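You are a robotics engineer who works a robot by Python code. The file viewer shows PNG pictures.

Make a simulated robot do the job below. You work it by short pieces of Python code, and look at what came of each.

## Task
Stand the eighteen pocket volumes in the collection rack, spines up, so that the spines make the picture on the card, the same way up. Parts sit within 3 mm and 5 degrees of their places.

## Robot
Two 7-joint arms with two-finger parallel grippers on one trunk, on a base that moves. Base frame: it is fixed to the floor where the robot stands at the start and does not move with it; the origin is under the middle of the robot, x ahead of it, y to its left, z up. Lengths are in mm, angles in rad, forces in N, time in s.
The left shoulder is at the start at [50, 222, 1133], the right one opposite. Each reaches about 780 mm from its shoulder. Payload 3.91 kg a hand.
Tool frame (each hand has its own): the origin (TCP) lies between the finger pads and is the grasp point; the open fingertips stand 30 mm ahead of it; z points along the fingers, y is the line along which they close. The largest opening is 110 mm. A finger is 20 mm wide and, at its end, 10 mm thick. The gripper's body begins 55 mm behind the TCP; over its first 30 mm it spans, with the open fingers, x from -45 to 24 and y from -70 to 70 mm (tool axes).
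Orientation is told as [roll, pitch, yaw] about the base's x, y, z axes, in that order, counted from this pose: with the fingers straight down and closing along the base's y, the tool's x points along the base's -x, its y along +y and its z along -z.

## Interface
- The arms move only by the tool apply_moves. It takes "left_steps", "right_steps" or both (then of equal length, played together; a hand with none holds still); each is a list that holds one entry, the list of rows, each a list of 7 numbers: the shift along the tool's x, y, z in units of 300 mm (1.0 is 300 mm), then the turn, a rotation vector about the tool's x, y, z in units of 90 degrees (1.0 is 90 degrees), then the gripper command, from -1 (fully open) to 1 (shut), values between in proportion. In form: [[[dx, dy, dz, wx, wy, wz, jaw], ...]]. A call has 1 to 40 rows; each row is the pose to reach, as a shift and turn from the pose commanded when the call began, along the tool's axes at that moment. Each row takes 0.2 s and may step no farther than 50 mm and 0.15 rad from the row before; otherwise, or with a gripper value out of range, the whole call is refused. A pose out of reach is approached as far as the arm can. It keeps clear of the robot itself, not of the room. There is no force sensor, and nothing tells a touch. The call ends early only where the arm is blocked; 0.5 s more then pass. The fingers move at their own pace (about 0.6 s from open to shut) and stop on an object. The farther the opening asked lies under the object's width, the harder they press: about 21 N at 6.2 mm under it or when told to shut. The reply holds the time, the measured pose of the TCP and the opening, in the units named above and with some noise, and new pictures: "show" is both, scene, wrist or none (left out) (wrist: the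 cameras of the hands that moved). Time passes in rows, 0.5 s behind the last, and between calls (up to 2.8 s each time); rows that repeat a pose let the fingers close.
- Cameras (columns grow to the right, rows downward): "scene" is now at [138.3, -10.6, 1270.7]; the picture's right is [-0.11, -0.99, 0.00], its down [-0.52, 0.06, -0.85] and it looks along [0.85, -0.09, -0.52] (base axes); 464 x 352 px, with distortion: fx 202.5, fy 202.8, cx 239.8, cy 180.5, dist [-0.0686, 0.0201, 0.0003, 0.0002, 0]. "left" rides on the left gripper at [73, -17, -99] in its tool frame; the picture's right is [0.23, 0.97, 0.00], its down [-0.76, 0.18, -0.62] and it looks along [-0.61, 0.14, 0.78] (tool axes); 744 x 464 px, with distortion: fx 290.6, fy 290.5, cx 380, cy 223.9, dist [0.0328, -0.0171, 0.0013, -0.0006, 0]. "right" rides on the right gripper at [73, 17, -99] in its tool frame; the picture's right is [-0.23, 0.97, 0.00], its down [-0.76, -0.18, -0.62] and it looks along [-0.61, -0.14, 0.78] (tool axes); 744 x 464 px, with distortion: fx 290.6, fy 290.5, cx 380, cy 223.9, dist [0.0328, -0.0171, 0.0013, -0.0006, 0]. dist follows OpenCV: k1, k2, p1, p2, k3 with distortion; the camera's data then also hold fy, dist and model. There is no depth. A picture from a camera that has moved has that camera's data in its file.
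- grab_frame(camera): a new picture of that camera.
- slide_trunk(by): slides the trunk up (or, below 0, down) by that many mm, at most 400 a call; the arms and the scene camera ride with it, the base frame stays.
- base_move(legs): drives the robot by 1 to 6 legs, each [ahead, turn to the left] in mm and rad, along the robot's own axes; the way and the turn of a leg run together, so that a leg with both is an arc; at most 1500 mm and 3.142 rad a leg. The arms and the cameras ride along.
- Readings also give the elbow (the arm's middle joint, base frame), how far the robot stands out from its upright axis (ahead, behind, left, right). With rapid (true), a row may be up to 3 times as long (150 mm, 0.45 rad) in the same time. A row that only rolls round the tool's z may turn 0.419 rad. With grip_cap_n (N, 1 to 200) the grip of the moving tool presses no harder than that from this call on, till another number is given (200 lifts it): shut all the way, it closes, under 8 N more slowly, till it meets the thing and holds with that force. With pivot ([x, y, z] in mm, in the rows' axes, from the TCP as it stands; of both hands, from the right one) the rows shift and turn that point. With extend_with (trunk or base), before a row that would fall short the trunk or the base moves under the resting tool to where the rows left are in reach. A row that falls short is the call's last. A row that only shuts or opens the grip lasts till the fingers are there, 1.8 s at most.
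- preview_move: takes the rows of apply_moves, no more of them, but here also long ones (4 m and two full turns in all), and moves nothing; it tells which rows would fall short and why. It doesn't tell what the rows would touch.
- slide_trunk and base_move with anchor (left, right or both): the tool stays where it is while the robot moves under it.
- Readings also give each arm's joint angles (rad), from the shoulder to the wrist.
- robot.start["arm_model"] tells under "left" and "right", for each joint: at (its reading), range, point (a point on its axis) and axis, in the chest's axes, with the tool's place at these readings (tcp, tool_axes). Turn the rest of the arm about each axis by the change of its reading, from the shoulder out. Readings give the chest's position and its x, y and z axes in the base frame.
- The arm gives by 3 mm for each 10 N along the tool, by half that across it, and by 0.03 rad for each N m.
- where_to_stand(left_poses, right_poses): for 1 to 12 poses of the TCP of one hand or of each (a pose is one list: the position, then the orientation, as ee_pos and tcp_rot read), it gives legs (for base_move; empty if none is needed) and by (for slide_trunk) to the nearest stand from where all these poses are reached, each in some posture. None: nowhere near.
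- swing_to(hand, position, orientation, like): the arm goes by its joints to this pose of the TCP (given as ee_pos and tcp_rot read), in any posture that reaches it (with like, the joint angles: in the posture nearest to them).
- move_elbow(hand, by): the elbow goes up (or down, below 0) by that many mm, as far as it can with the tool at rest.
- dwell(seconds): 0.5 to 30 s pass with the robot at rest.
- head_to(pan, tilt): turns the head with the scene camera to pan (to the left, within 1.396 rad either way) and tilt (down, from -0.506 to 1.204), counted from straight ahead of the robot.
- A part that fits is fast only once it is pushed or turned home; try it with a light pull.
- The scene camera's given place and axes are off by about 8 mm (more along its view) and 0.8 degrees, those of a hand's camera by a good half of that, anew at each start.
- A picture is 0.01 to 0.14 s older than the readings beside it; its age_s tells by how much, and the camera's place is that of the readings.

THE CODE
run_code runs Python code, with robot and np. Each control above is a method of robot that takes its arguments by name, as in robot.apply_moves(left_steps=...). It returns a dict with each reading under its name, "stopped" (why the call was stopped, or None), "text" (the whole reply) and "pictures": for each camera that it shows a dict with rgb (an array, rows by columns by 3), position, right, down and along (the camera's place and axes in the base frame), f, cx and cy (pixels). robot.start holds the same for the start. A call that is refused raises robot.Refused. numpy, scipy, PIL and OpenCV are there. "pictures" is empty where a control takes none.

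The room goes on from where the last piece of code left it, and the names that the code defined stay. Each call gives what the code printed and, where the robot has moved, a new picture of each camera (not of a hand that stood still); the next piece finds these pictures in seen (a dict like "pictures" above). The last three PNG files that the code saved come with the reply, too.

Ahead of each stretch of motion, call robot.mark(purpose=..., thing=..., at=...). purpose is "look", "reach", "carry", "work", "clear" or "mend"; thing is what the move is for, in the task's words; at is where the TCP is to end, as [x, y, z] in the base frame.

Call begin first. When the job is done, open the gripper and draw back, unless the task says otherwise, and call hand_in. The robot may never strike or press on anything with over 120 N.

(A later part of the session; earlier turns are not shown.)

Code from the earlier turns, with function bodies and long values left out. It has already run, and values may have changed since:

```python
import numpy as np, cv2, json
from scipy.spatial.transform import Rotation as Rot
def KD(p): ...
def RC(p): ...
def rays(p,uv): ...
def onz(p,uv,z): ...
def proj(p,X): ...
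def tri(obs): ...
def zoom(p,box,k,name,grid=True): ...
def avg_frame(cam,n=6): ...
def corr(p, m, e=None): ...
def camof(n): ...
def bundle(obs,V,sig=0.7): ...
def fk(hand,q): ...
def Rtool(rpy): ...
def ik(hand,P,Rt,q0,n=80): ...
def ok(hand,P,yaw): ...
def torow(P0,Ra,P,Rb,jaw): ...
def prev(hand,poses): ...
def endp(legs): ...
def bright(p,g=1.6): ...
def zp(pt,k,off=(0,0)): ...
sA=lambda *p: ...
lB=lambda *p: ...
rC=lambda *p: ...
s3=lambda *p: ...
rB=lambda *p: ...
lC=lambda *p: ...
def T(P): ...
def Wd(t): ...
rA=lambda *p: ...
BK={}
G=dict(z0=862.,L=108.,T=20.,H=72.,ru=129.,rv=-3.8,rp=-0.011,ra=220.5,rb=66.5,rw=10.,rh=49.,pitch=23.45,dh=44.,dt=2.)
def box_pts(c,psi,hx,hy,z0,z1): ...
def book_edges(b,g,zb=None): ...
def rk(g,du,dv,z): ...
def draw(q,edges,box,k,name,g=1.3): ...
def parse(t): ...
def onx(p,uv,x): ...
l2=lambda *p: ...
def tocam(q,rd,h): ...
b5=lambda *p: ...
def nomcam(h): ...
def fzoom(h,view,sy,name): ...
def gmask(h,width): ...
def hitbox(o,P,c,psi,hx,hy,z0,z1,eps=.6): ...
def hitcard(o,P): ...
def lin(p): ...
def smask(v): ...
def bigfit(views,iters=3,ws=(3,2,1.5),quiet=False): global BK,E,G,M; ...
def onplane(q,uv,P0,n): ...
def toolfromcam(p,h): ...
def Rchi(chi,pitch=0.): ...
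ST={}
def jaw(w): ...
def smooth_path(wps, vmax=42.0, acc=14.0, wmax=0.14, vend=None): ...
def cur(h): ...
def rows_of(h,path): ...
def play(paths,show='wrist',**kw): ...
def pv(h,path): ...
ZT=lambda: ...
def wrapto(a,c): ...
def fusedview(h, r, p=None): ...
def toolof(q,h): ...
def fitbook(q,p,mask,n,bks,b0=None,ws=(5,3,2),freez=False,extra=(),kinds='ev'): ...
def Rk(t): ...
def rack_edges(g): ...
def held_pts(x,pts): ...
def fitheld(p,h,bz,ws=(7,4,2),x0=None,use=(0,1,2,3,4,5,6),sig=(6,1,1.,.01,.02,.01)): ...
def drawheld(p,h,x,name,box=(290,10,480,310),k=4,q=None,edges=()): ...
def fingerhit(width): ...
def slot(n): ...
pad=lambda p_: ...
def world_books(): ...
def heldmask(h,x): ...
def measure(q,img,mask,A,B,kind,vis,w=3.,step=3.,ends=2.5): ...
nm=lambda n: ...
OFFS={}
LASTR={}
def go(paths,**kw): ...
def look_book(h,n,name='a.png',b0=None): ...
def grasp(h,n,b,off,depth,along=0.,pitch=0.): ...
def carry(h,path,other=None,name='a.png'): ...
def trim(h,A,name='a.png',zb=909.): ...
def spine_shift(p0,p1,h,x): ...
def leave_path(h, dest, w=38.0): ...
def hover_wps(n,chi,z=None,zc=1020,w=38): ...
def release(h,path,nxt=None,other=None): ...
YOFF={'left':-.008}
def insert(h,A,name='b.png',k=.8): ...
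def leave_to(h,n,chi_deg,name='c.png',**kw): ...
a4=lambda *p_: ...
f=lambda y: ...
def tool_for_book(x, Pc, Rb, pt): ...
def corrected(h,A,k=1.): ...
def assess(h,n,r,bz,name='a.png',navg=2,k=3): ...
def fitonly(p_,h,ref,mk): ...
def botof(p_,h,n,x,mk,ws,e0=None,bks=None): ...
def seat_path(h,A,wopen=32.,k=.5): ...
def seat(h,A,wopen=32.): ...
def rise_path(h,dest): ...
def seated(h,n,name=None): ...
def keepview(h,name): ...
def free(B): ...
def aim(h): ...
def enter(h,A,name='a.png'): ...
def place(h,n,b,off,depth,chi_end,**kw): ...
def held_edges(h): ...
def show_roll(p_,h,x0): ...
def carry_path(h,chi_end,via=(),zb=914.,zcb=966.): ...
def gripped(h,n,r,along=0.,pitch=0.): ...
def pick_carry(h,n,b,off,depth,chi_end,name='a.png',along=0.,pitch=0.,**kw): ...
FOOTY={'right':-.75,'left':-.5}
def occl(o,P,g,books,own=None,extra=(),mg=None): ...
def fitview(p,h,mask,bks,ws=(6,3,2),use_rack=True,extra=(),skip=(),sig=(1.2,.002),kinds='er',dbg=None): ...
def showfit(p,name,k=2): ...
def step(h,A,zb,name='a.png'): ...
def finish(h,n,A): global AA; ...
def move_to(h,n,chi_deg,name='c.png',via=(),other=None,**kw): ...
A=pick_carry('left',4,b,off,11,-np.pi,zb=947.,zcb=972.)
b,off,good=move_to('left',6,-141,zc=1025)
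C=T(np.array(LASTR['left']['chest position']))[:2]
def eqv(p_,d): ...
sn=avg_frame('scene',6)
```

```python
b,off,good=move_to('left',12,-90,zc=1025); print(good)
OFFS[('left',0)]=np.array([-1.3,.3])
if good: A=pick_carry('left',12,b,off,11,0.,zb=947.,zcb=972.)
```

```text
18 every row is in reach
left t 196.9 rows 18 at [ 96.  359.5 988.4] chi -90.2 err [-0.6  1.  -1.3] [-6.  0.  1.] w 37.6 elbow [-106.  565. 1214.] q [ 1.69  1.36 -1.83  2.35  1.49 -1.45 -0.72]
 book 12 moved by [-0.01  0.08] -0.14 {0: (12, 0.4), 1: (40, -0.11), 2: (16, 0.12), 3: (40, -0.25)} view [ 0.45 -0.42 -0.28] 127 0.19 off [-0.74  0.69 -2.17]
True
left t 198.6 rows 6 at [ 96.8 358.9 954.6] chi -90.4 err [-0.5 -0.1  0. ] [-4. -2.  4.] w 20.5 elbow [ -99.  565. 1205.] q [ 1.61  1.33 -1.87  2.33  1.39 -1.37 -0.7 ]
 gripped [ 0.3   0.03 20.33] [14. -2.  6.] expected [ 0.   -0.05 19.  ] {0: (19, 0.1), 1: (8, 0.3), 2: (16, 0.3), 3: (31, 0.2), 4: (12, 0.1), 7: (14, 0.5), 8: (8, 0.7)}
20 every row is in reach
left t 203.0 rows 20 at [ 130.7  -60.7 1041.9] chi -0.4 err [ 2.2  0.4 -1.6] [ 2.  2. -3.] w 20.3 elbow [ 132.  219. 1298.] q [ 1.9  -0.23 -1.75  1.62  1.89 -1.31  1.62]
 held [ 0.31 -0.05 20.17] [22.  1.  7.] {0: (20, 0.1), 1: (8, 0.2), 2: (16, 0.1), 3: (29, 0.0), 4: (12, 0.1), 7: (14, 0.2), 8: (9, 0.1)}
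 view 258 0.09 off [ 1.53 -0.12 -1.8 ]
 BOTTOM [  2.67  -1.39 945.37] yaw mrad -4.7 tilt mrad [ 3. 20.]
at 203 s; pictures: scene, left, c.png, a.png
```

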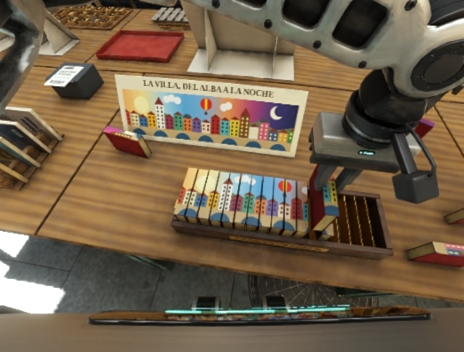

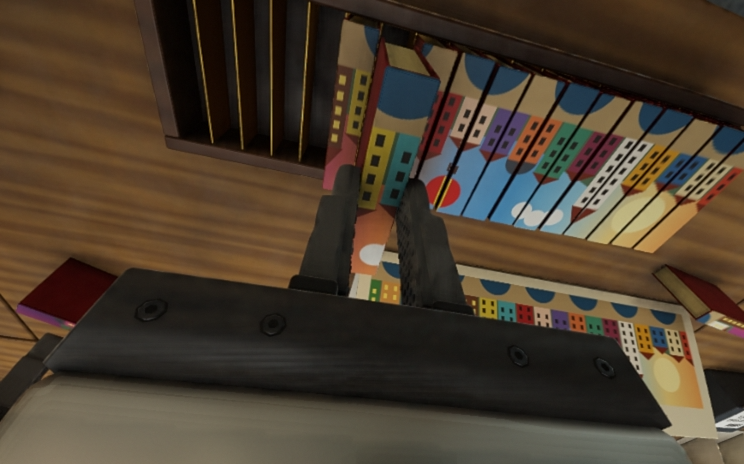

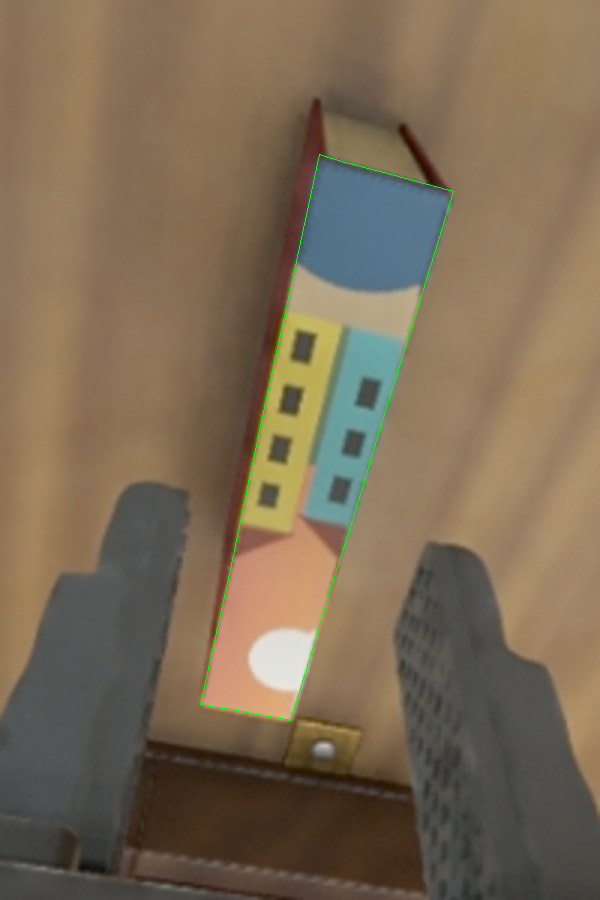

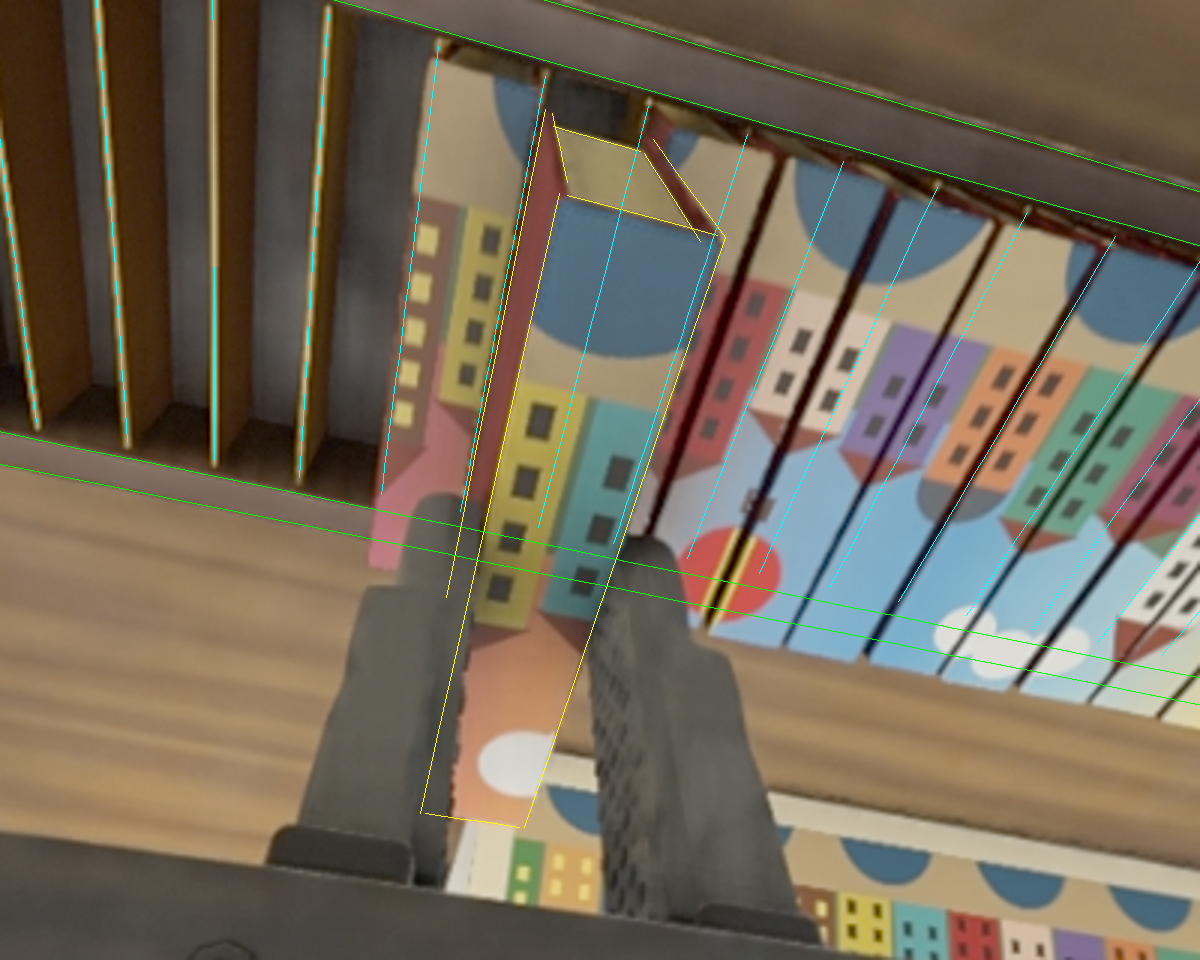

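```python
finish('left',12,A)
```

```text
shift [-2.36  1.41]
left t 204.6 rows 6 at [ 128.3  -59.3 1007. ] chi -0.4 err [2.4 1.2 0.2] [ 2.  2. -3.] w 20.3 elbow [ 137.  217. 1283.] q [ 1.84 -0.24 -1.81  1.63  1.83 -1.26  1.65]
 held [ 0.29 -0.01 20.11] [22.  0.  6.] {0: (21, 0.1), 1: (8, 0.3), 2: (16, 0.0), 3: (31, 0.3), 4: (12, 0.1), 7: (14, 0.3), 8: (9, 0.1)}
 view 276 0.13 off [ 1.06 -0.2  -0.23]
 BOTTOM [ -0.15   0.02 912.12] yaw mrad -4.5 tilt mrad [ 3. 19.]
 slip [0 0 0] z lag 1.6
 shift [0.3 0. ]
left t 205.4 rows 3 at [ 128.6  -59.3 1001.5] chi -0.4 err [ 1.  -0.2  0.8] [ 2.  2. -3.] w 20.3 elbow [ 138.  214. 1278.] q [ 1.84 -0.25 -1.82  1.63  1.82 -1.25  1.66]
 held [ 0.27 -0.02 20.22] [21.  0.  7.] {0: (22, 0.1), 1: (8, 0.2), 2: (16, 0.1), 3: (31, 0.1), 4: (12, 0.1), 7: (14, 0.3), 8: (8, 0.0)}
 view 280 0.11 off [ 0.79 -0.36  0.01]
 BOTTOM [ -0.12  -0.15 906.74] yaw mrad -4.6 tilt mrad [ 4. 19.]
 slip [0 0 0] z lag 0.2
 shift [0. 0.]
left t 206.2 rows 2 at [128.6 -59.3 995.6] chi -0.4 err [ 0.4 -0.1 -1.5] [ 2.  3. -3.] w 20.3 elbow [ 139.  216. 1275.] q [ 1.82 -0.25 -1.84  1.63  1.81 -1.24  1.66]
 held [ 0.27 -0.03 20.26] [21.  0.  6.] {0: (22, 0.1), 1: (8, 0.2), 2: (16, 0.1), 3: (31, 0.2), 4: (12, 0.2), 7: (14, 0.3), 8: (8, 0.0)}
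 view 288 0.11 off [ 0.78 -0.26 -1.51]
 BOTTOM [ -0.27  -0.07 899.34] yaw mrad -4.4 tilt mrad [ 5. 19.]
 slip [0 0 0] z lag -1.5
left t 207.5 rows 5 at [128.9 -59.3 974.3] chi -0.4 err [ 0.8  0.6 -0.2] [ 1.  3. -3.] w 28.7 elbow [ 140.  211. 1264.] q [ 1.78 -0.26 -1.88  1.62  1.77 -1.21  1.67]
 seated 12 [  1.14  -0.69 941.29] -3 {0: (12, 0.11), 1: (14, -1.02), 2: (22, 0.05), 3: (40, -0.16)} 317 0.11
at 208 s; pictures: scene, left, a.png, b.png
```

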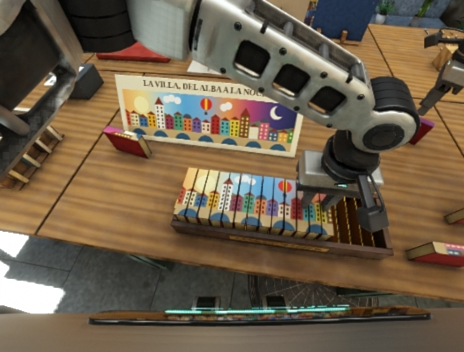

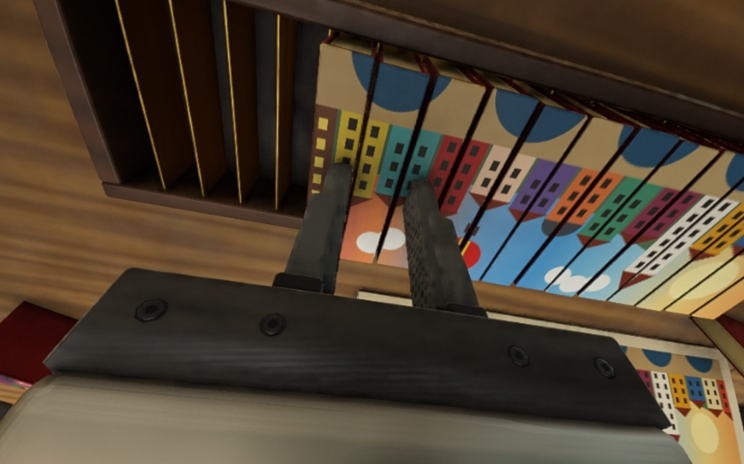

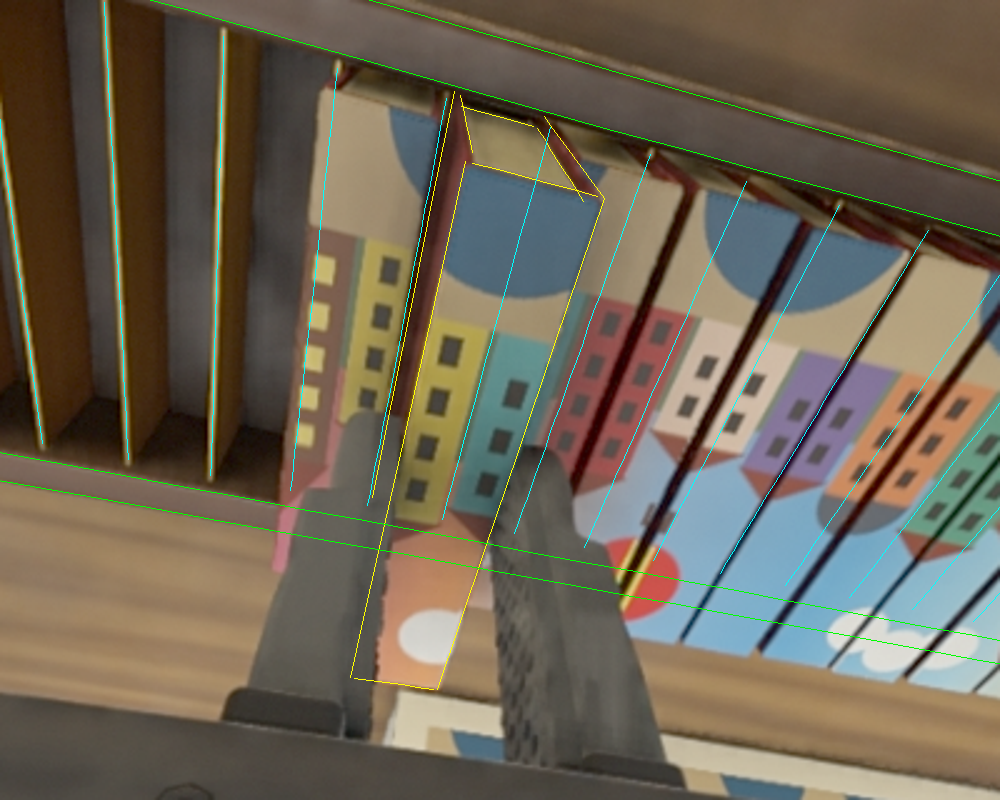

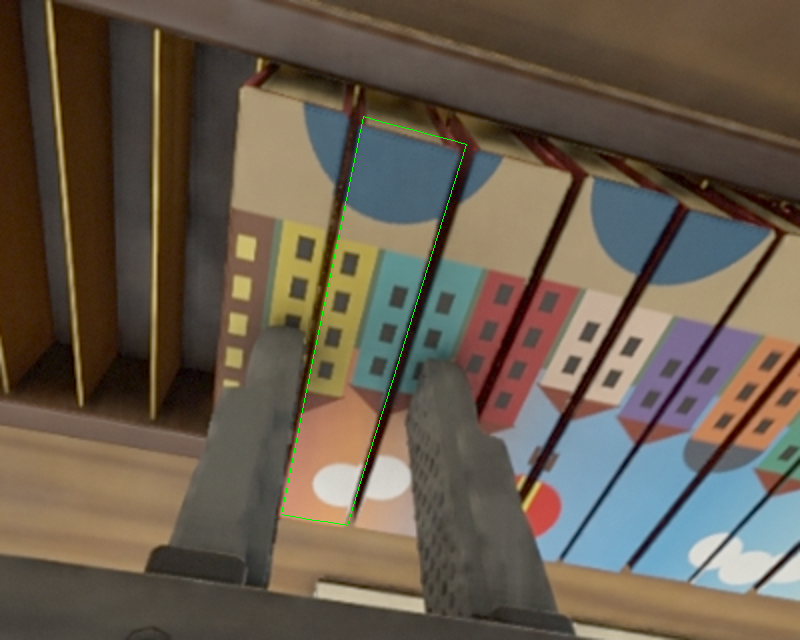

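```python
pl=rise_path('left',hover_wps(14,np.radians(79),z=1020,zc=1035)); t=pv('left',pl); print(t); assert t.startswith('every')
robot.mark(purpose='clear',thing=nm(12),at=list(Wd(pl[-1,:3])))
r=go({'left':pl}); LASTR['right']=r
b,off,good=look_book('right',15,'a.png'); print(good); assert good
r=grasp('right',15,b,off,18); gripped('right',15,r)
c=cur('right'); zc=972+G['H']+12
pr=smooth_path([c+[0],[c[0],c[1],zc,c[3],0,12,22],[185,-150,zc,-.25,0,12,0]]); t=pv('right',pr); print(len(pr),t); assert t.startswith('every')
robot.mark(purpose='carry',thing=nm(15)+' to slot 15 of the collection rack',at=list(Wd([*slot(15),954])))
r=go({'right':pr})
```

```text
every row is in reach
left t 211.6 rows 18 at [ 276.1  410.7 1020. ] chi 78.8 err [ 2.  -0.9  0.1] [ 1.  5. -3.] w 37.3 elbow [  15.  507. 1277.] q [ 1.97  0.86 -2.15  1.53  1.85 -1.32  1.8 ]
 book 15 moved by [-0.03  0.09] -0.37 {0: (12, 0.15), 1: (40, -0.11), 2: (15, 0.09), 3: (40, -0.11)} view [ 0.26 -0.83 -0.35] 108 0.3 off [ 0.18 -1.5  -0.65]
True
right t 213.3 rows 6 at [ 450.5 -370.3  946.1] chi -120.7 err [-1.3 -0.   1.1] [ 3.  0. -2.] w 20.3 elbow [ 167. -324. 1172.] q [ 1.4   0.74 -1.47  0.51 -1.62  1.46 -1.13]
 gripped [-0.68 -0.4  12.24] [-3. -7. -1.] expected [ 0.   -0.35 12.  ] {0: (18, 0.1), 2: (30, 0.1), 3: (15, -0.5), 4: (12, 0.1), 7: (15, -0.2), 8: (9, -0.3)}
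20 every row is in reach
right t 217.9 rows 20 at [ 185.  -150.  1058.5] chi -14.3 err [-1.4  0.1 -0.3] [-2. -2.  1.] w 20.3 elbow [  82. -415. 1214.] q [ 1.53  1.17 -1.39  2.31 -1.49  1.69 -1.62]
at 218 s; pictures: scene, right, left, a.png
```

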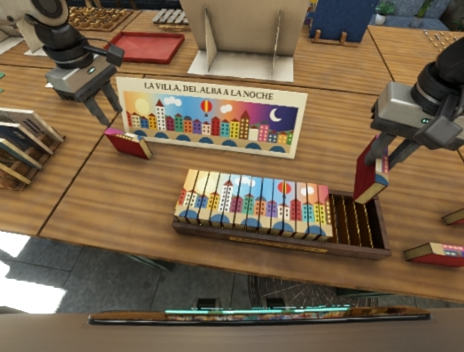

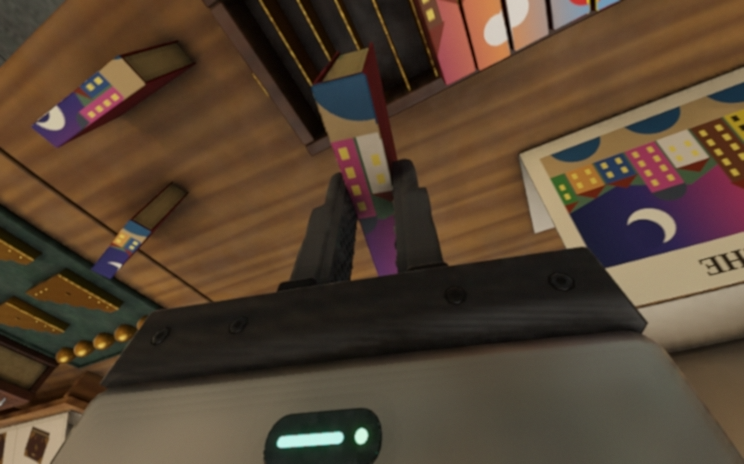

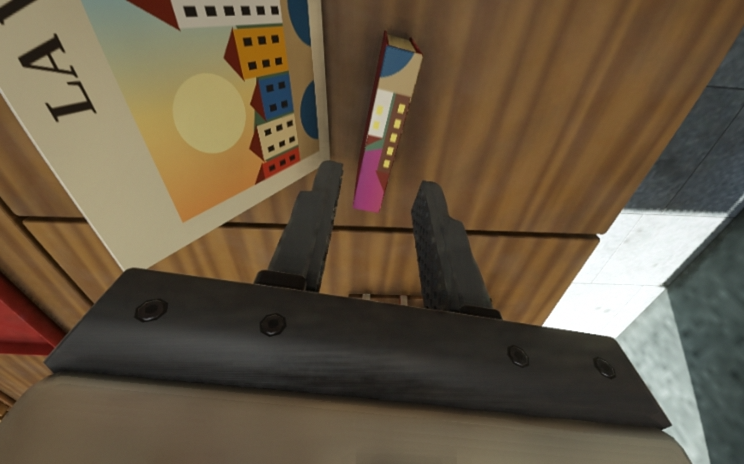

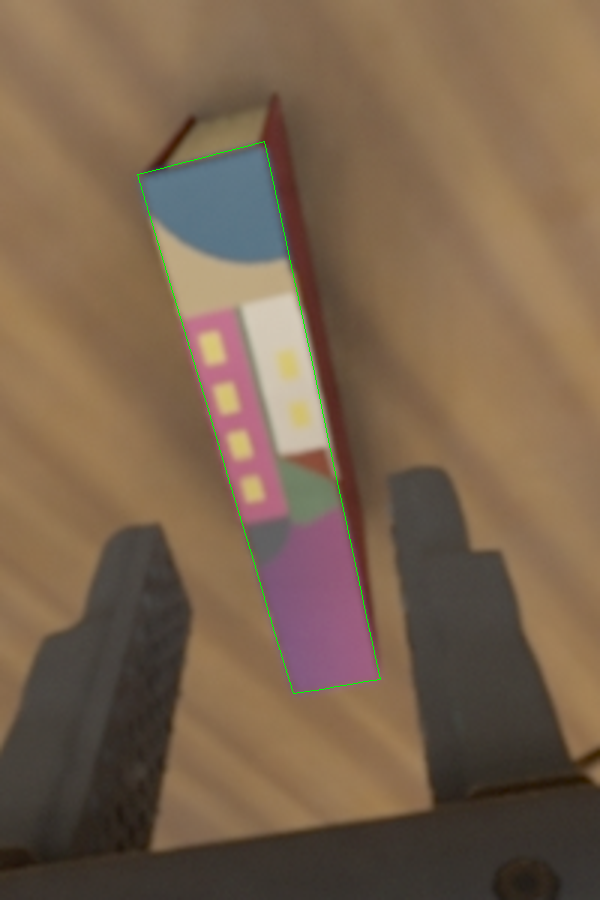

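```python
r=robot.base_move(legs=[[0,-0.40]],anchor='both'); print(r['text'])
for h in('left','right'):
    print(h,T(r[h+'_ee_pos'])-ST[h]['P'],Rot.from_matrix(Rtool(r[h+'_tcp_rot'])@Rchi(ST[h]['chi']).T).as_rotvec()*1000,T(r[h+'_elbow']))
print(T(np.array(r['chest position'])),r['pictures'].keys())
LASTR['left']=LASTR['right']=r
```

```text
clock: 221.9
left_ee_pos: [918.1, 506.3, 1021.3]
left_tcp_rot: [-0.002, 0.0, 1.203]
left_gripper_width: 37.3
left_joint angles: [2.142, 1.649, -2.122, 1.883, 1.536, -1.602, 1.88]
left_elbow: [681.7, 673.4, 1204.1]
right_ee_pos: [732.2, -29.8, 1058.7]
right_tcp_rot: [-0.001, -0.004, -0.416]
right_gripper_width: 20.3
right_joint angles: [1.539, 0.579, -1.419, 1.941, -1.548, 1.709, -1.792]
right_elbow: [547.1, -244.7, 1210.0]
trunk travel left (down, up): [-457.0, 26.0]
robot x, y, heading: [416.1, 217.2, -0.431]
stands out: [434.0, 293.0, 576.0, 429.0]
chest position: [418.6, 218.2, 1215.0]
chest axes: [[0.909, -0.4168, -0.0001], [0.4168, 0.909, -0.0001], [0.0001, 0.0001, 1.0]]
head pan, tilt: [0.002, 1.0]
left [ 3.27 -3.3   1.3 ] [-0.71 -1.87 -9.06] [  18.83  533.63 1204.1 ]
right [-1.54 -1.89  0.16] [-2.53 -3.26 -2.  ] [  35.93 -394.12 1210.  ]
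[-166.42   41.59 1215.  ] dict_keys(['scene'])
at 222 s; pictures: scene
```

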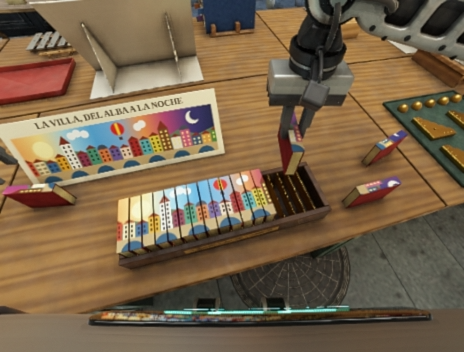

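```python
for h,d in(('left',(1.6,-2.0,0)),('right',(-.8,-1.6,0))):
    ST[h]['P']=ST[h]['P']+d; ST[h]['chi']-=.0045
OFFS[('right',0)]=np.array([-.6,-.2])
h='right'; path=carry_path(h,0.,zcb=972.); t=pv(h,path); print(len(path),t); assert t.startswith('every')
A=carry(h,path,name='c.png'); finish(h,15,A)
```

```text
8 every row is in reach
right t 223.8 rows 8 at [ 127.8 -130.2 1000.8] chi -0.7 err [0.6 1.8 0.4] [-2.  0. -3.] w 20.3 elbow [  29. -397. 1179.] q [ 1.42  0.6  -1.5   2.16 -1.69  1.63 -1.84]
 held [-0.66 -0.39 12.04] [-7. -4. -1.] {0: (21, 0.1), 2: (26, 0.0), 3: (16, -0.2), 4: (12, 0.0), 7: (15, -0.1), 8: (9, -0.2)}
 view 139 0.1 off [-0.11  0.54 -1.14]
 BOTTOM [  0.54   1.55 913.06] yaw mrad -2.5 tilt mrad [-4. -6.]
 shift [ 0.   -1.55]
right t 224.7 rows 3 at [ 127.8 -131.7  994.3] chi -0.7 err [-0.9  0.2  1.2] [-2.  0. -3.] w 20.3 elbow [  23. -401. 1175.] q [ 1.41  0.61 -1.51  2.16 -1.7   1.62 -1.85]
 held [-0.65 -0.4  12.02] [-7. -5. -1.] {0: (21, 0.1), 2: (27, 0.0), 3: (16, -0.2), 4: (12, 0.0), 7: (15, -0.1), 8: (9, -0.2)}
 view 132 0.12 off [-0.63 -0.36 -0.33]
 BOTTOM [ -0.    -0.93 907.43] yaw mrad -2.1 tilt mrad [-4. -6.]
 slip [0 0 0] z lag 0.8
 shift [0.   0.62]
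right t 225.6 rows 3 at [ 127.8 -131.1  987.8] chi -0.7 err [ 0.2 -0.5  0.4] [-2.  0. -3.] w 20.3 elbow [  26. -401. 1170.] q [ 1.4   0.61 -1.52  2.16 -1.72  1.61 -1.85]
 held [-0.65 -0.39 11.92] [-7. -5. -1.] {0: (21, 0.1), 2: (31, 0.0), 3: (16, -0.2), 4: (12, 0.0), 7: (15, -0.1), 8: (9, -0.2)}
 view 138 0.1 off [-0.25  0.01  0.12]
 BOTTOM [  0.39   0.11 901.44] yaw mrad -1.7 tilt mrad [-4. -7.]
 slip [0 0 0] z lag 0.4
right t 227.1 rows 6 at [ 127.8 -131.2  953.9] chi -0.7 err [-1.2  0.8  0.7] [-2.  0. -3.] w 31.4 elbow [  22. -399. 1154.] q [ 1.33  0.61 -1.58  2.14 -1.81  1.56 -1.86]
 seated 15 [ -0.17  -0.68 939.98] -1 {1: (26, 0.01), 2: (24, 0.03), 3: (25, 0.01)} 186 0.12
at 227 s; pictures: scene, right, c.png, a.png, b.png
```

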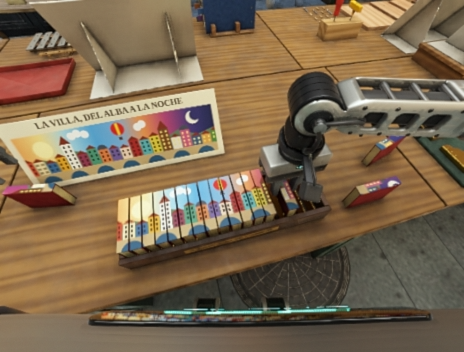

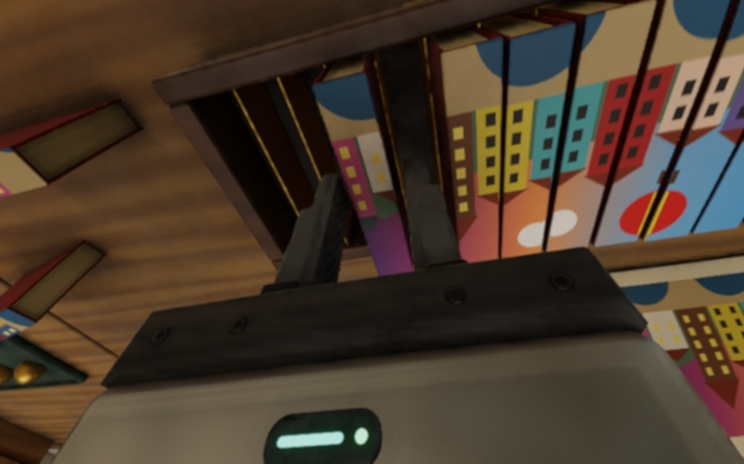

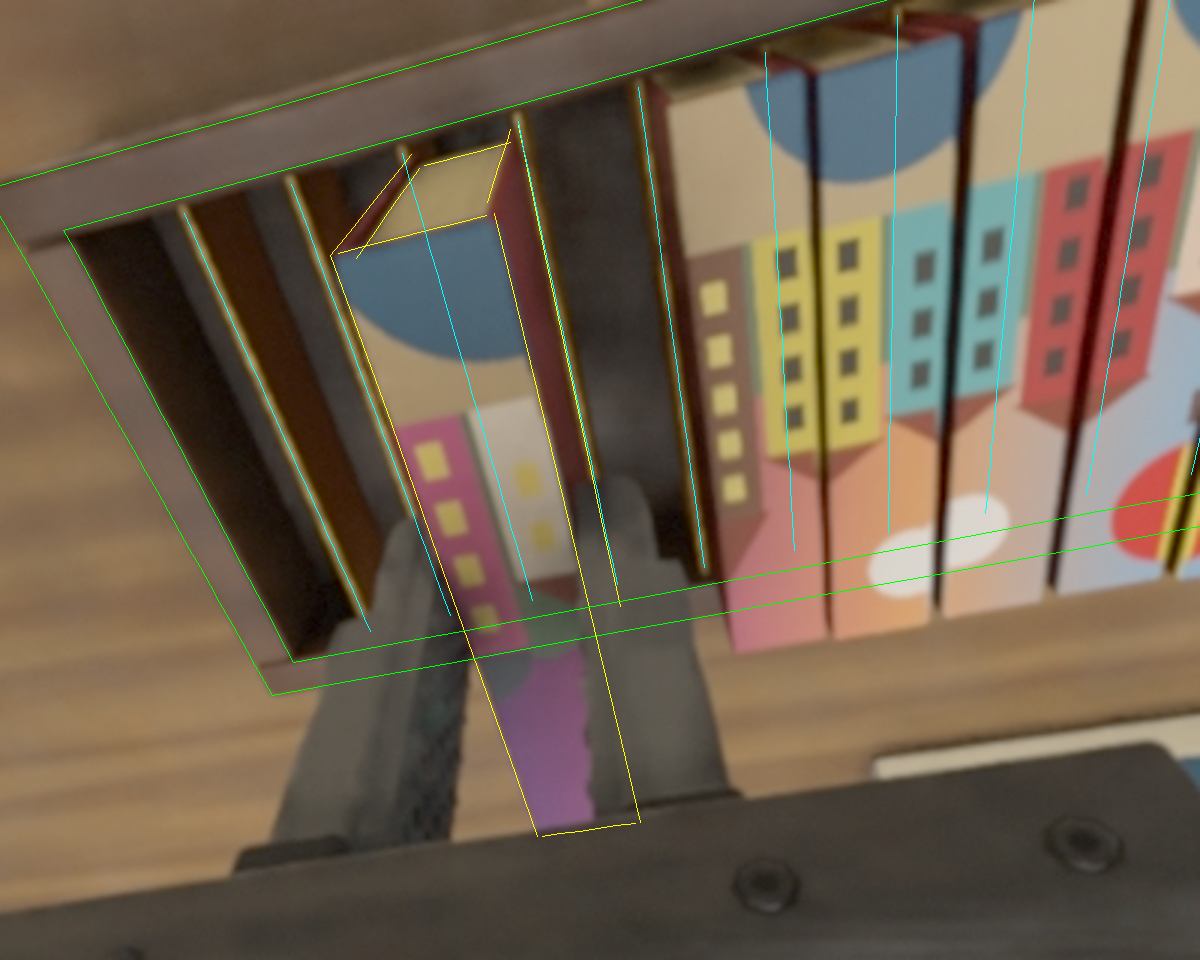

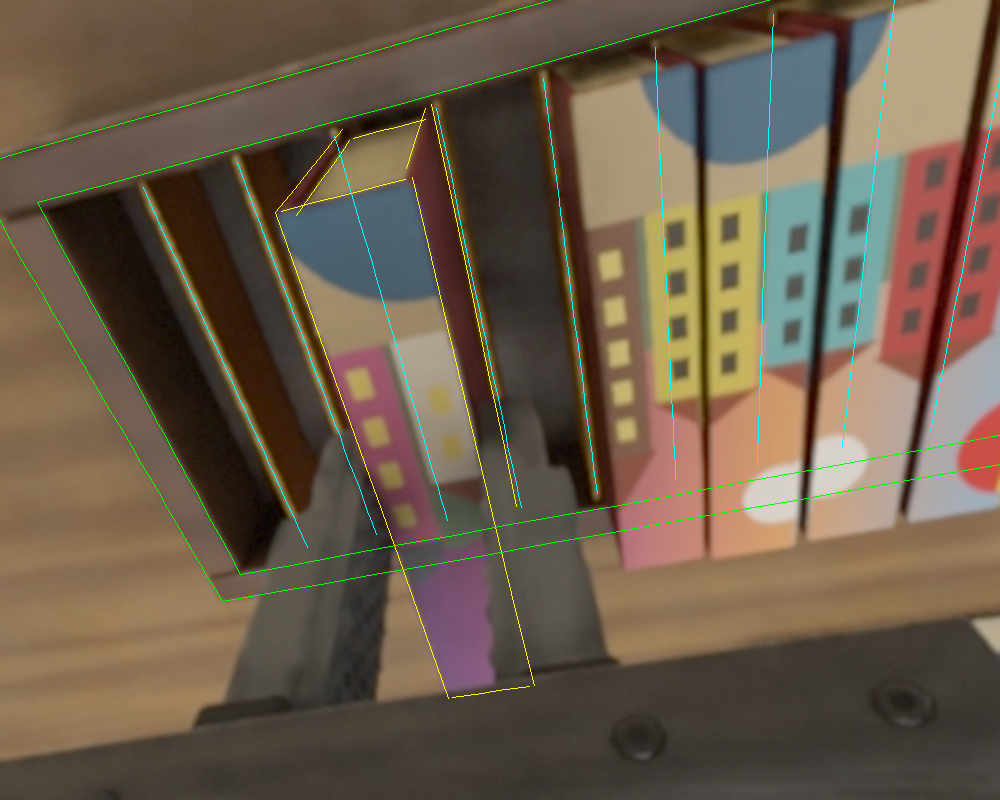

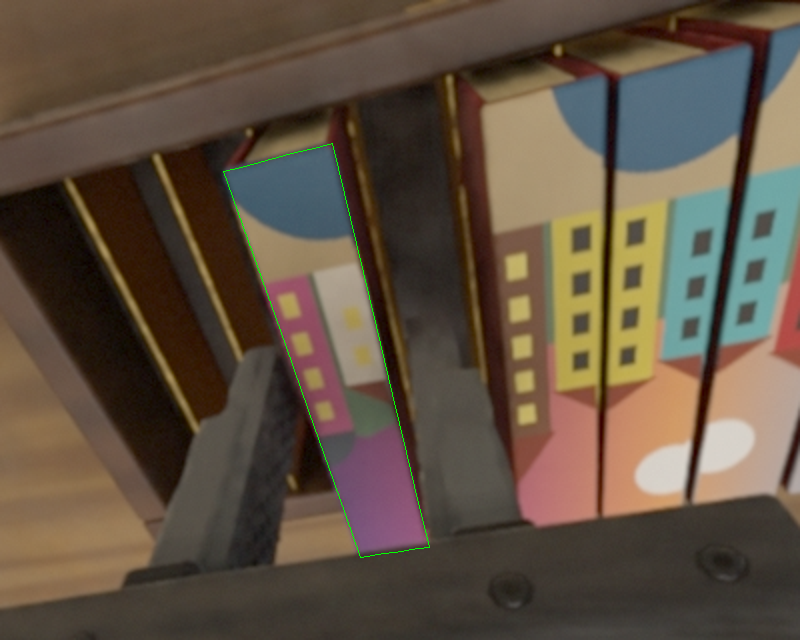

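```python
b,off,good=move_to('right',17,-76); print(good)
OFFS[('right',0)]=np.array([-.3,.3]); FOOTY['right']=-.1
if good: place('right',17,b,off,18,0.)
```

```text
16 every row is in reach
right t 230.7 rows 16 at [ 184.1 -464.5  988.4] chi -76.3 err [-0.4 -0.5  0.3] [ 2. -1.  3.] w 37.5 elbow [-105. -472. 1189.] q [ 1.38  1.12 -1.42  1.49 -1.65  1.54 -1.71]
 book 17 moved by [-0.03  0.19] 0.09 {0: (12, 0.03), 1: (39, 0.0), 2: (9, 1.46), 3: (39, 0.02)} view [ 0.83 -0.31  0.58] 88 0.26 off [-0.05 -0.85  0.34]
True
right t 232.3 rows 6 at [ 184.1 -463.5  945.1] chi -76.2 err [-1.4 -0.4  1.3] [4. 0. 1.] w 20.6 elbow [-103. -473. 1180.] q [ 1.3   1.1  -1.46  1.46 -1.68  1.43 -1.72]
 gripped [ 0.2  -0.38 12.47] [-5. -7.  0.] expected [ 0.   -0.35 12.  ] {0: (21, 0.1), 1: (2, 1.5), 2: (30, -0.0), 3: (16, -0.2), 4: (12, 0.1), 7: (15, -0.3), 8: (9, -0.5)}
20 every row is in reach
right t 236.8 rows 20 at [ 127.8 -178.2 1001. ] chi -0.7 err [-0.2 -0.2  0.8] [-4.  2. -4.] w 20.6 elbow [  -8. -428. 1185.] q [ 1.43  0.77 -1.48  2.19 -1.67  1.62 -1.98]
 held [ 0.24 -0.37 12.44] [-8. -4.  1.] {0: (22, 0.1), 1: (4, 0.9), 2: (30, -0.1), 3: (16, -0.0), 4: (12, 0.0), 7: (15, -0.1), 8: (8, -0.3)}
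 view 96 0.11 off [-0.64 -0.41  1.17]
 BOTTOM [ -0.35  -0.72 915.2 ] yaw mrad -5.9 tilt mrad [-4. -4.]
 shift [0.66 0.71]
right t 237.7 rows 3 at [ 128.5 -177.5  992.4] chi -0.5 err [-0.7  0.3  0.8] [-3.  1.  1.] w 20.6 elbow [ -10. -430. 1176.] q [ 1.41  0.77 -1.5   2.18 -1.7   1.61 -1.99]
 held [ 0.24 -0.39 12.37] [-9. -5.  0.] {0: (23, 0.1), 1: (4, 1.1), 2: (30, -0.1), 3: (16, -0.2), 4: (12, 0.0), 7: (15, -0.1), 8: (8, -0.3)}
 view 112 0.15 off [-1.21 -0.07 -1.11]
 BOTTOM [ -0.17   0.51 904.4 ] yaw mrad 4.3 tilt mrad [-5. -6.]
 slip [0 0 0] z lag -2.3
 shift [ 0.   -0.34]
right t 238.4 rows 2 at [ 128.5 -177.8  988.9] chi -0.5 err [-1.   1.2  1.3] [-3.  1.  1.] w 20.6 elbow [ -10. -433. 1175.] q [ 1.4   0.77 -1.5   2.18 -1.7   1.6  -1.99]
 held [ 0.23 -0.39 12.38] [-9. -5. -0.] {0: (23, 0.1), 1: (4, 1.1), 2: (30, -0.1), 3: (16, -0.1), 4: (12, -0.0), 7: (15, -0.1), 8: (8, -0.3)}
 view 116 0.16 off [-1.04  0.36 -0.4 ]
 BOTTOM [  0.06   0.57 901.59] yaw mrad 5.0 tilt mrad [-5. -6.]
 slip [0 0 0] z lag 0.7
right t 239.9 rows 6 at [ 128.6 -178.1  954.9] chi -0.5 err [ 0.4 -1.1  1.3] [-2.  0. -2.] w 31.6 elbow [ -13. -429. 1156.] q [ 1.33  0.77 -1.55  2.15 -1.79  1.55 -2.01]
 seated 17 [  1.07  -0.37 940.26] -2 {1: (29, 0.01), 2: (23, 0.05), 3: (23, -0.18)} 159 0.15
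at 240 s; pictures: scene, right, c.png, a.png, b.png
```

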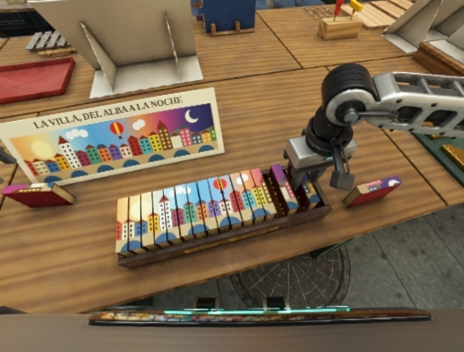

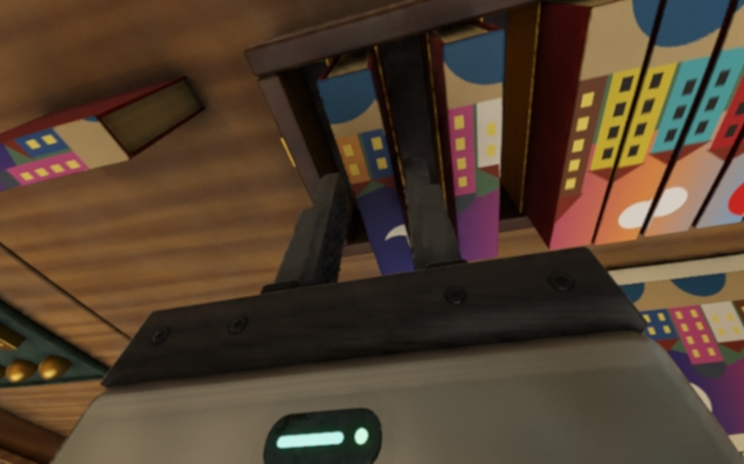

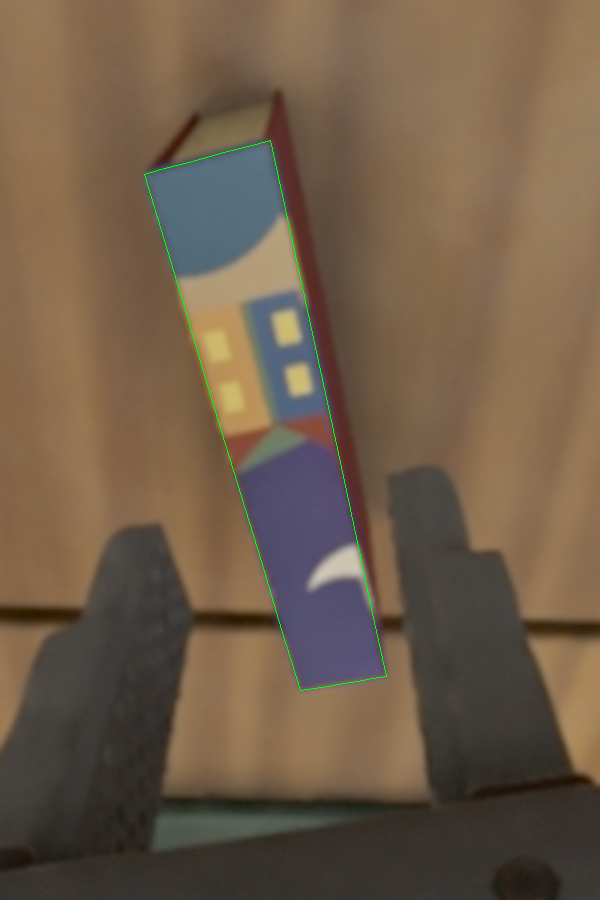

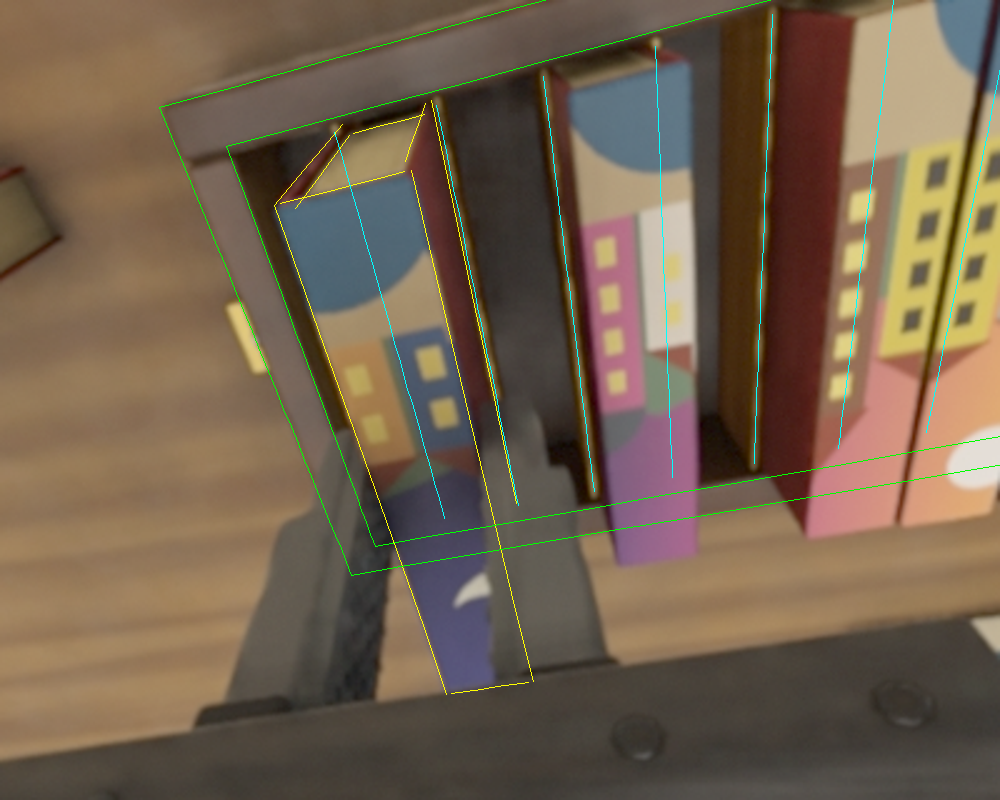

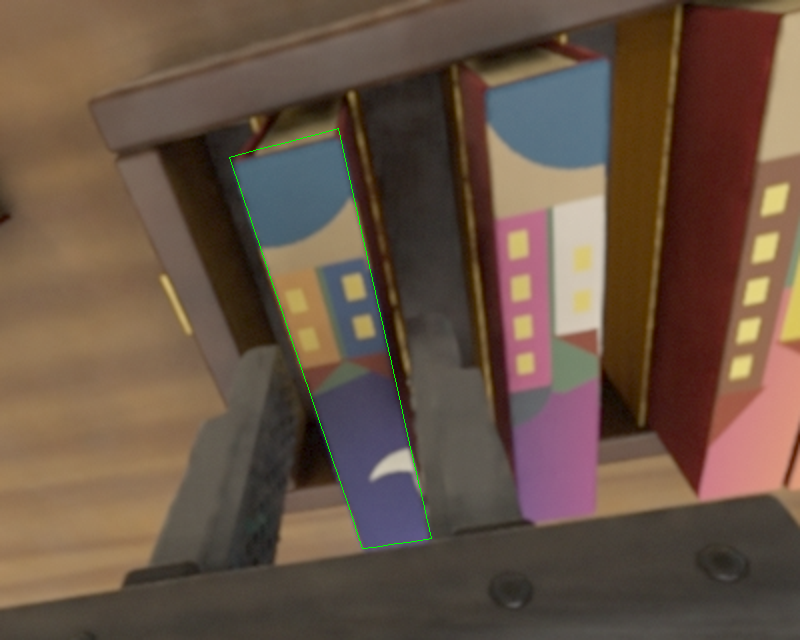

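```python
b,off,good=move_to('right',16,-91); print(good)
OFFS[('right',0)]=np.array([-.7,0.])
if good: place('right',16,b,off,11,0.,zb=947.,zcb=972.)
```

```text
18 every row is in reach
right t 244.1 rows 18 at [  75.1 -341.5  988.4] chi -90.8 err [-0.3 -0.3  0.2] [0. 1. 1.] w 37.3 elbow [-175. -481. 1194.] q [ 1.31  1.36 -1.42  2.21 -1.68  1.52 -0.98]
 book 16 moved by [-0.02  0.03] -0.02 {0: (12, -0.08), 1: (30, 0.03), 2: (19, -0.03), 3: (39, 0.07)} view [-0.03 -0.3  -0.1 ] 75 0.2 off [-0.54 -0.19 -0.08]
True
right t 245.8 rows 6 at [  75.7 -341.3  952.5] chi -90.8 err [-0.6 -0.1  1.7] [0. 1. 4.] w 20.3 elbow [-177. -483. 1188.] q [ 1.23  1.34 -1.46  2.19 -1.76  1.43 -0.97]
 gripped [ 0.46 -0.24 19.8 ] [2. 3. 1.] expected [ 0.   -0.35 19.  ] {0: (21, -0.0), 1: (4, 0.1), 2: (28, 0.1), 3: (16, 0.1), 4: (11, -0.0), 7: (13, 0.1), 8: (8, -0.1)}
20 every row is in reach
right t 250.2 rows 20 at [ 129.5 -154.5 1041.3] chi -0.7 err [-0.9  0.7  0.2] [-4.  1. -0.] w 20.3 elbow [  12. -413. 1179.] q [ 1.4   0.67 -1.32  2.17 -1.6   1.76 -1.91]
 held [ 0.55 -0.21 19.57] [-2.  7.  1.] {0: (21, -0.0), 1: (4, 0.0), 2: (17, 0.1), 3: (16, 0.1), 4: (11, 0.0), 7: (13, 0.0), 8: (9, -0.1)}
 view 98 0.13 off [-0.74 -0.12 -0.79]
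 BOTTOM [ -0.1   -0.46 946.44] yaw mrad -0.9 tilt mrad [6. 2.]
 shift [0.41 0.45]
right t 251.9 rows 7 at [ 129.9 -154.  1001.5] chi -0.7 err [ 0.5 -0.1  0.8] [-4.  1. -0.] w 20.3 elbow [   7. -413. 1174.] q [ 1.39  0.68 -1.46  2.17 -1.69  1.65 -1.92]
 held [ 0.5  -0.22 19.71] [-1.  5.  1.] {0: (21, -0.1), 1: (4, -0.0), 2: (25, 0.2), 3: (16, 0.0), 4: (11, -0.0), 7: (13, 0.1), 8: (8, -0.0)}
 view 109 0.13 off [-0.07 -0.57 -0.45]
 BOTTOM [  1.23  -0.49 906.8 ] yaw mrad -1.9 tilt mrad [4. 3.]
 slip [0 0 0] z lag 0.3
 shift [-0.62  0.34]
right t 252.9 rows 3 at [ 129.3 -153.7  995.6] chi -0.7 err [ 0.5 -0.1  0.8] [-4.  1. -0.] w 20.3 elbow [   8. -414. 1170.] q [ 1.38  0.68 -1.47  2.17 -1.71  1.64 -1.92]
 held [ 0.5  -0.23 19.74] [-2.  6.  1.] {0: (21, -0.1), 1: (4, 0.0), 2: (25, 0.2), 3: (16, 0.1), 4: (11, -0.0), 7: (13, 0.1), 8: (8, -0.0)}
 view 104 0.11 off [-0.25 -0.53 -0.25]
 BOTTOM [  0.25  -0.08 901.07] yaw mrad -2.1 tilt mrad [6. 2.]
 slip [0 0 0] z lag 0.2
right t 254.2 rows 5 at [ 129.3 -153.6  973. ] chi -0.7 err [ 0.   0.5 -0.3] [-4.  3.  2.] w 28.6 elbow [   4. -412. 1161.] q [ 1.33  0.68 -1.5   2.15 -1.77  1.61 -1.93]
 seated 16 [  0.93  -0.53 940.1 ] 0 {0: (10, 0.15), 1: (29, -0.23), 2: (22, 0.02), 3: (23, -0.19)} 122 0.1
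at 254 s; pictures: scene, right, c.png, a.png, b.png
```

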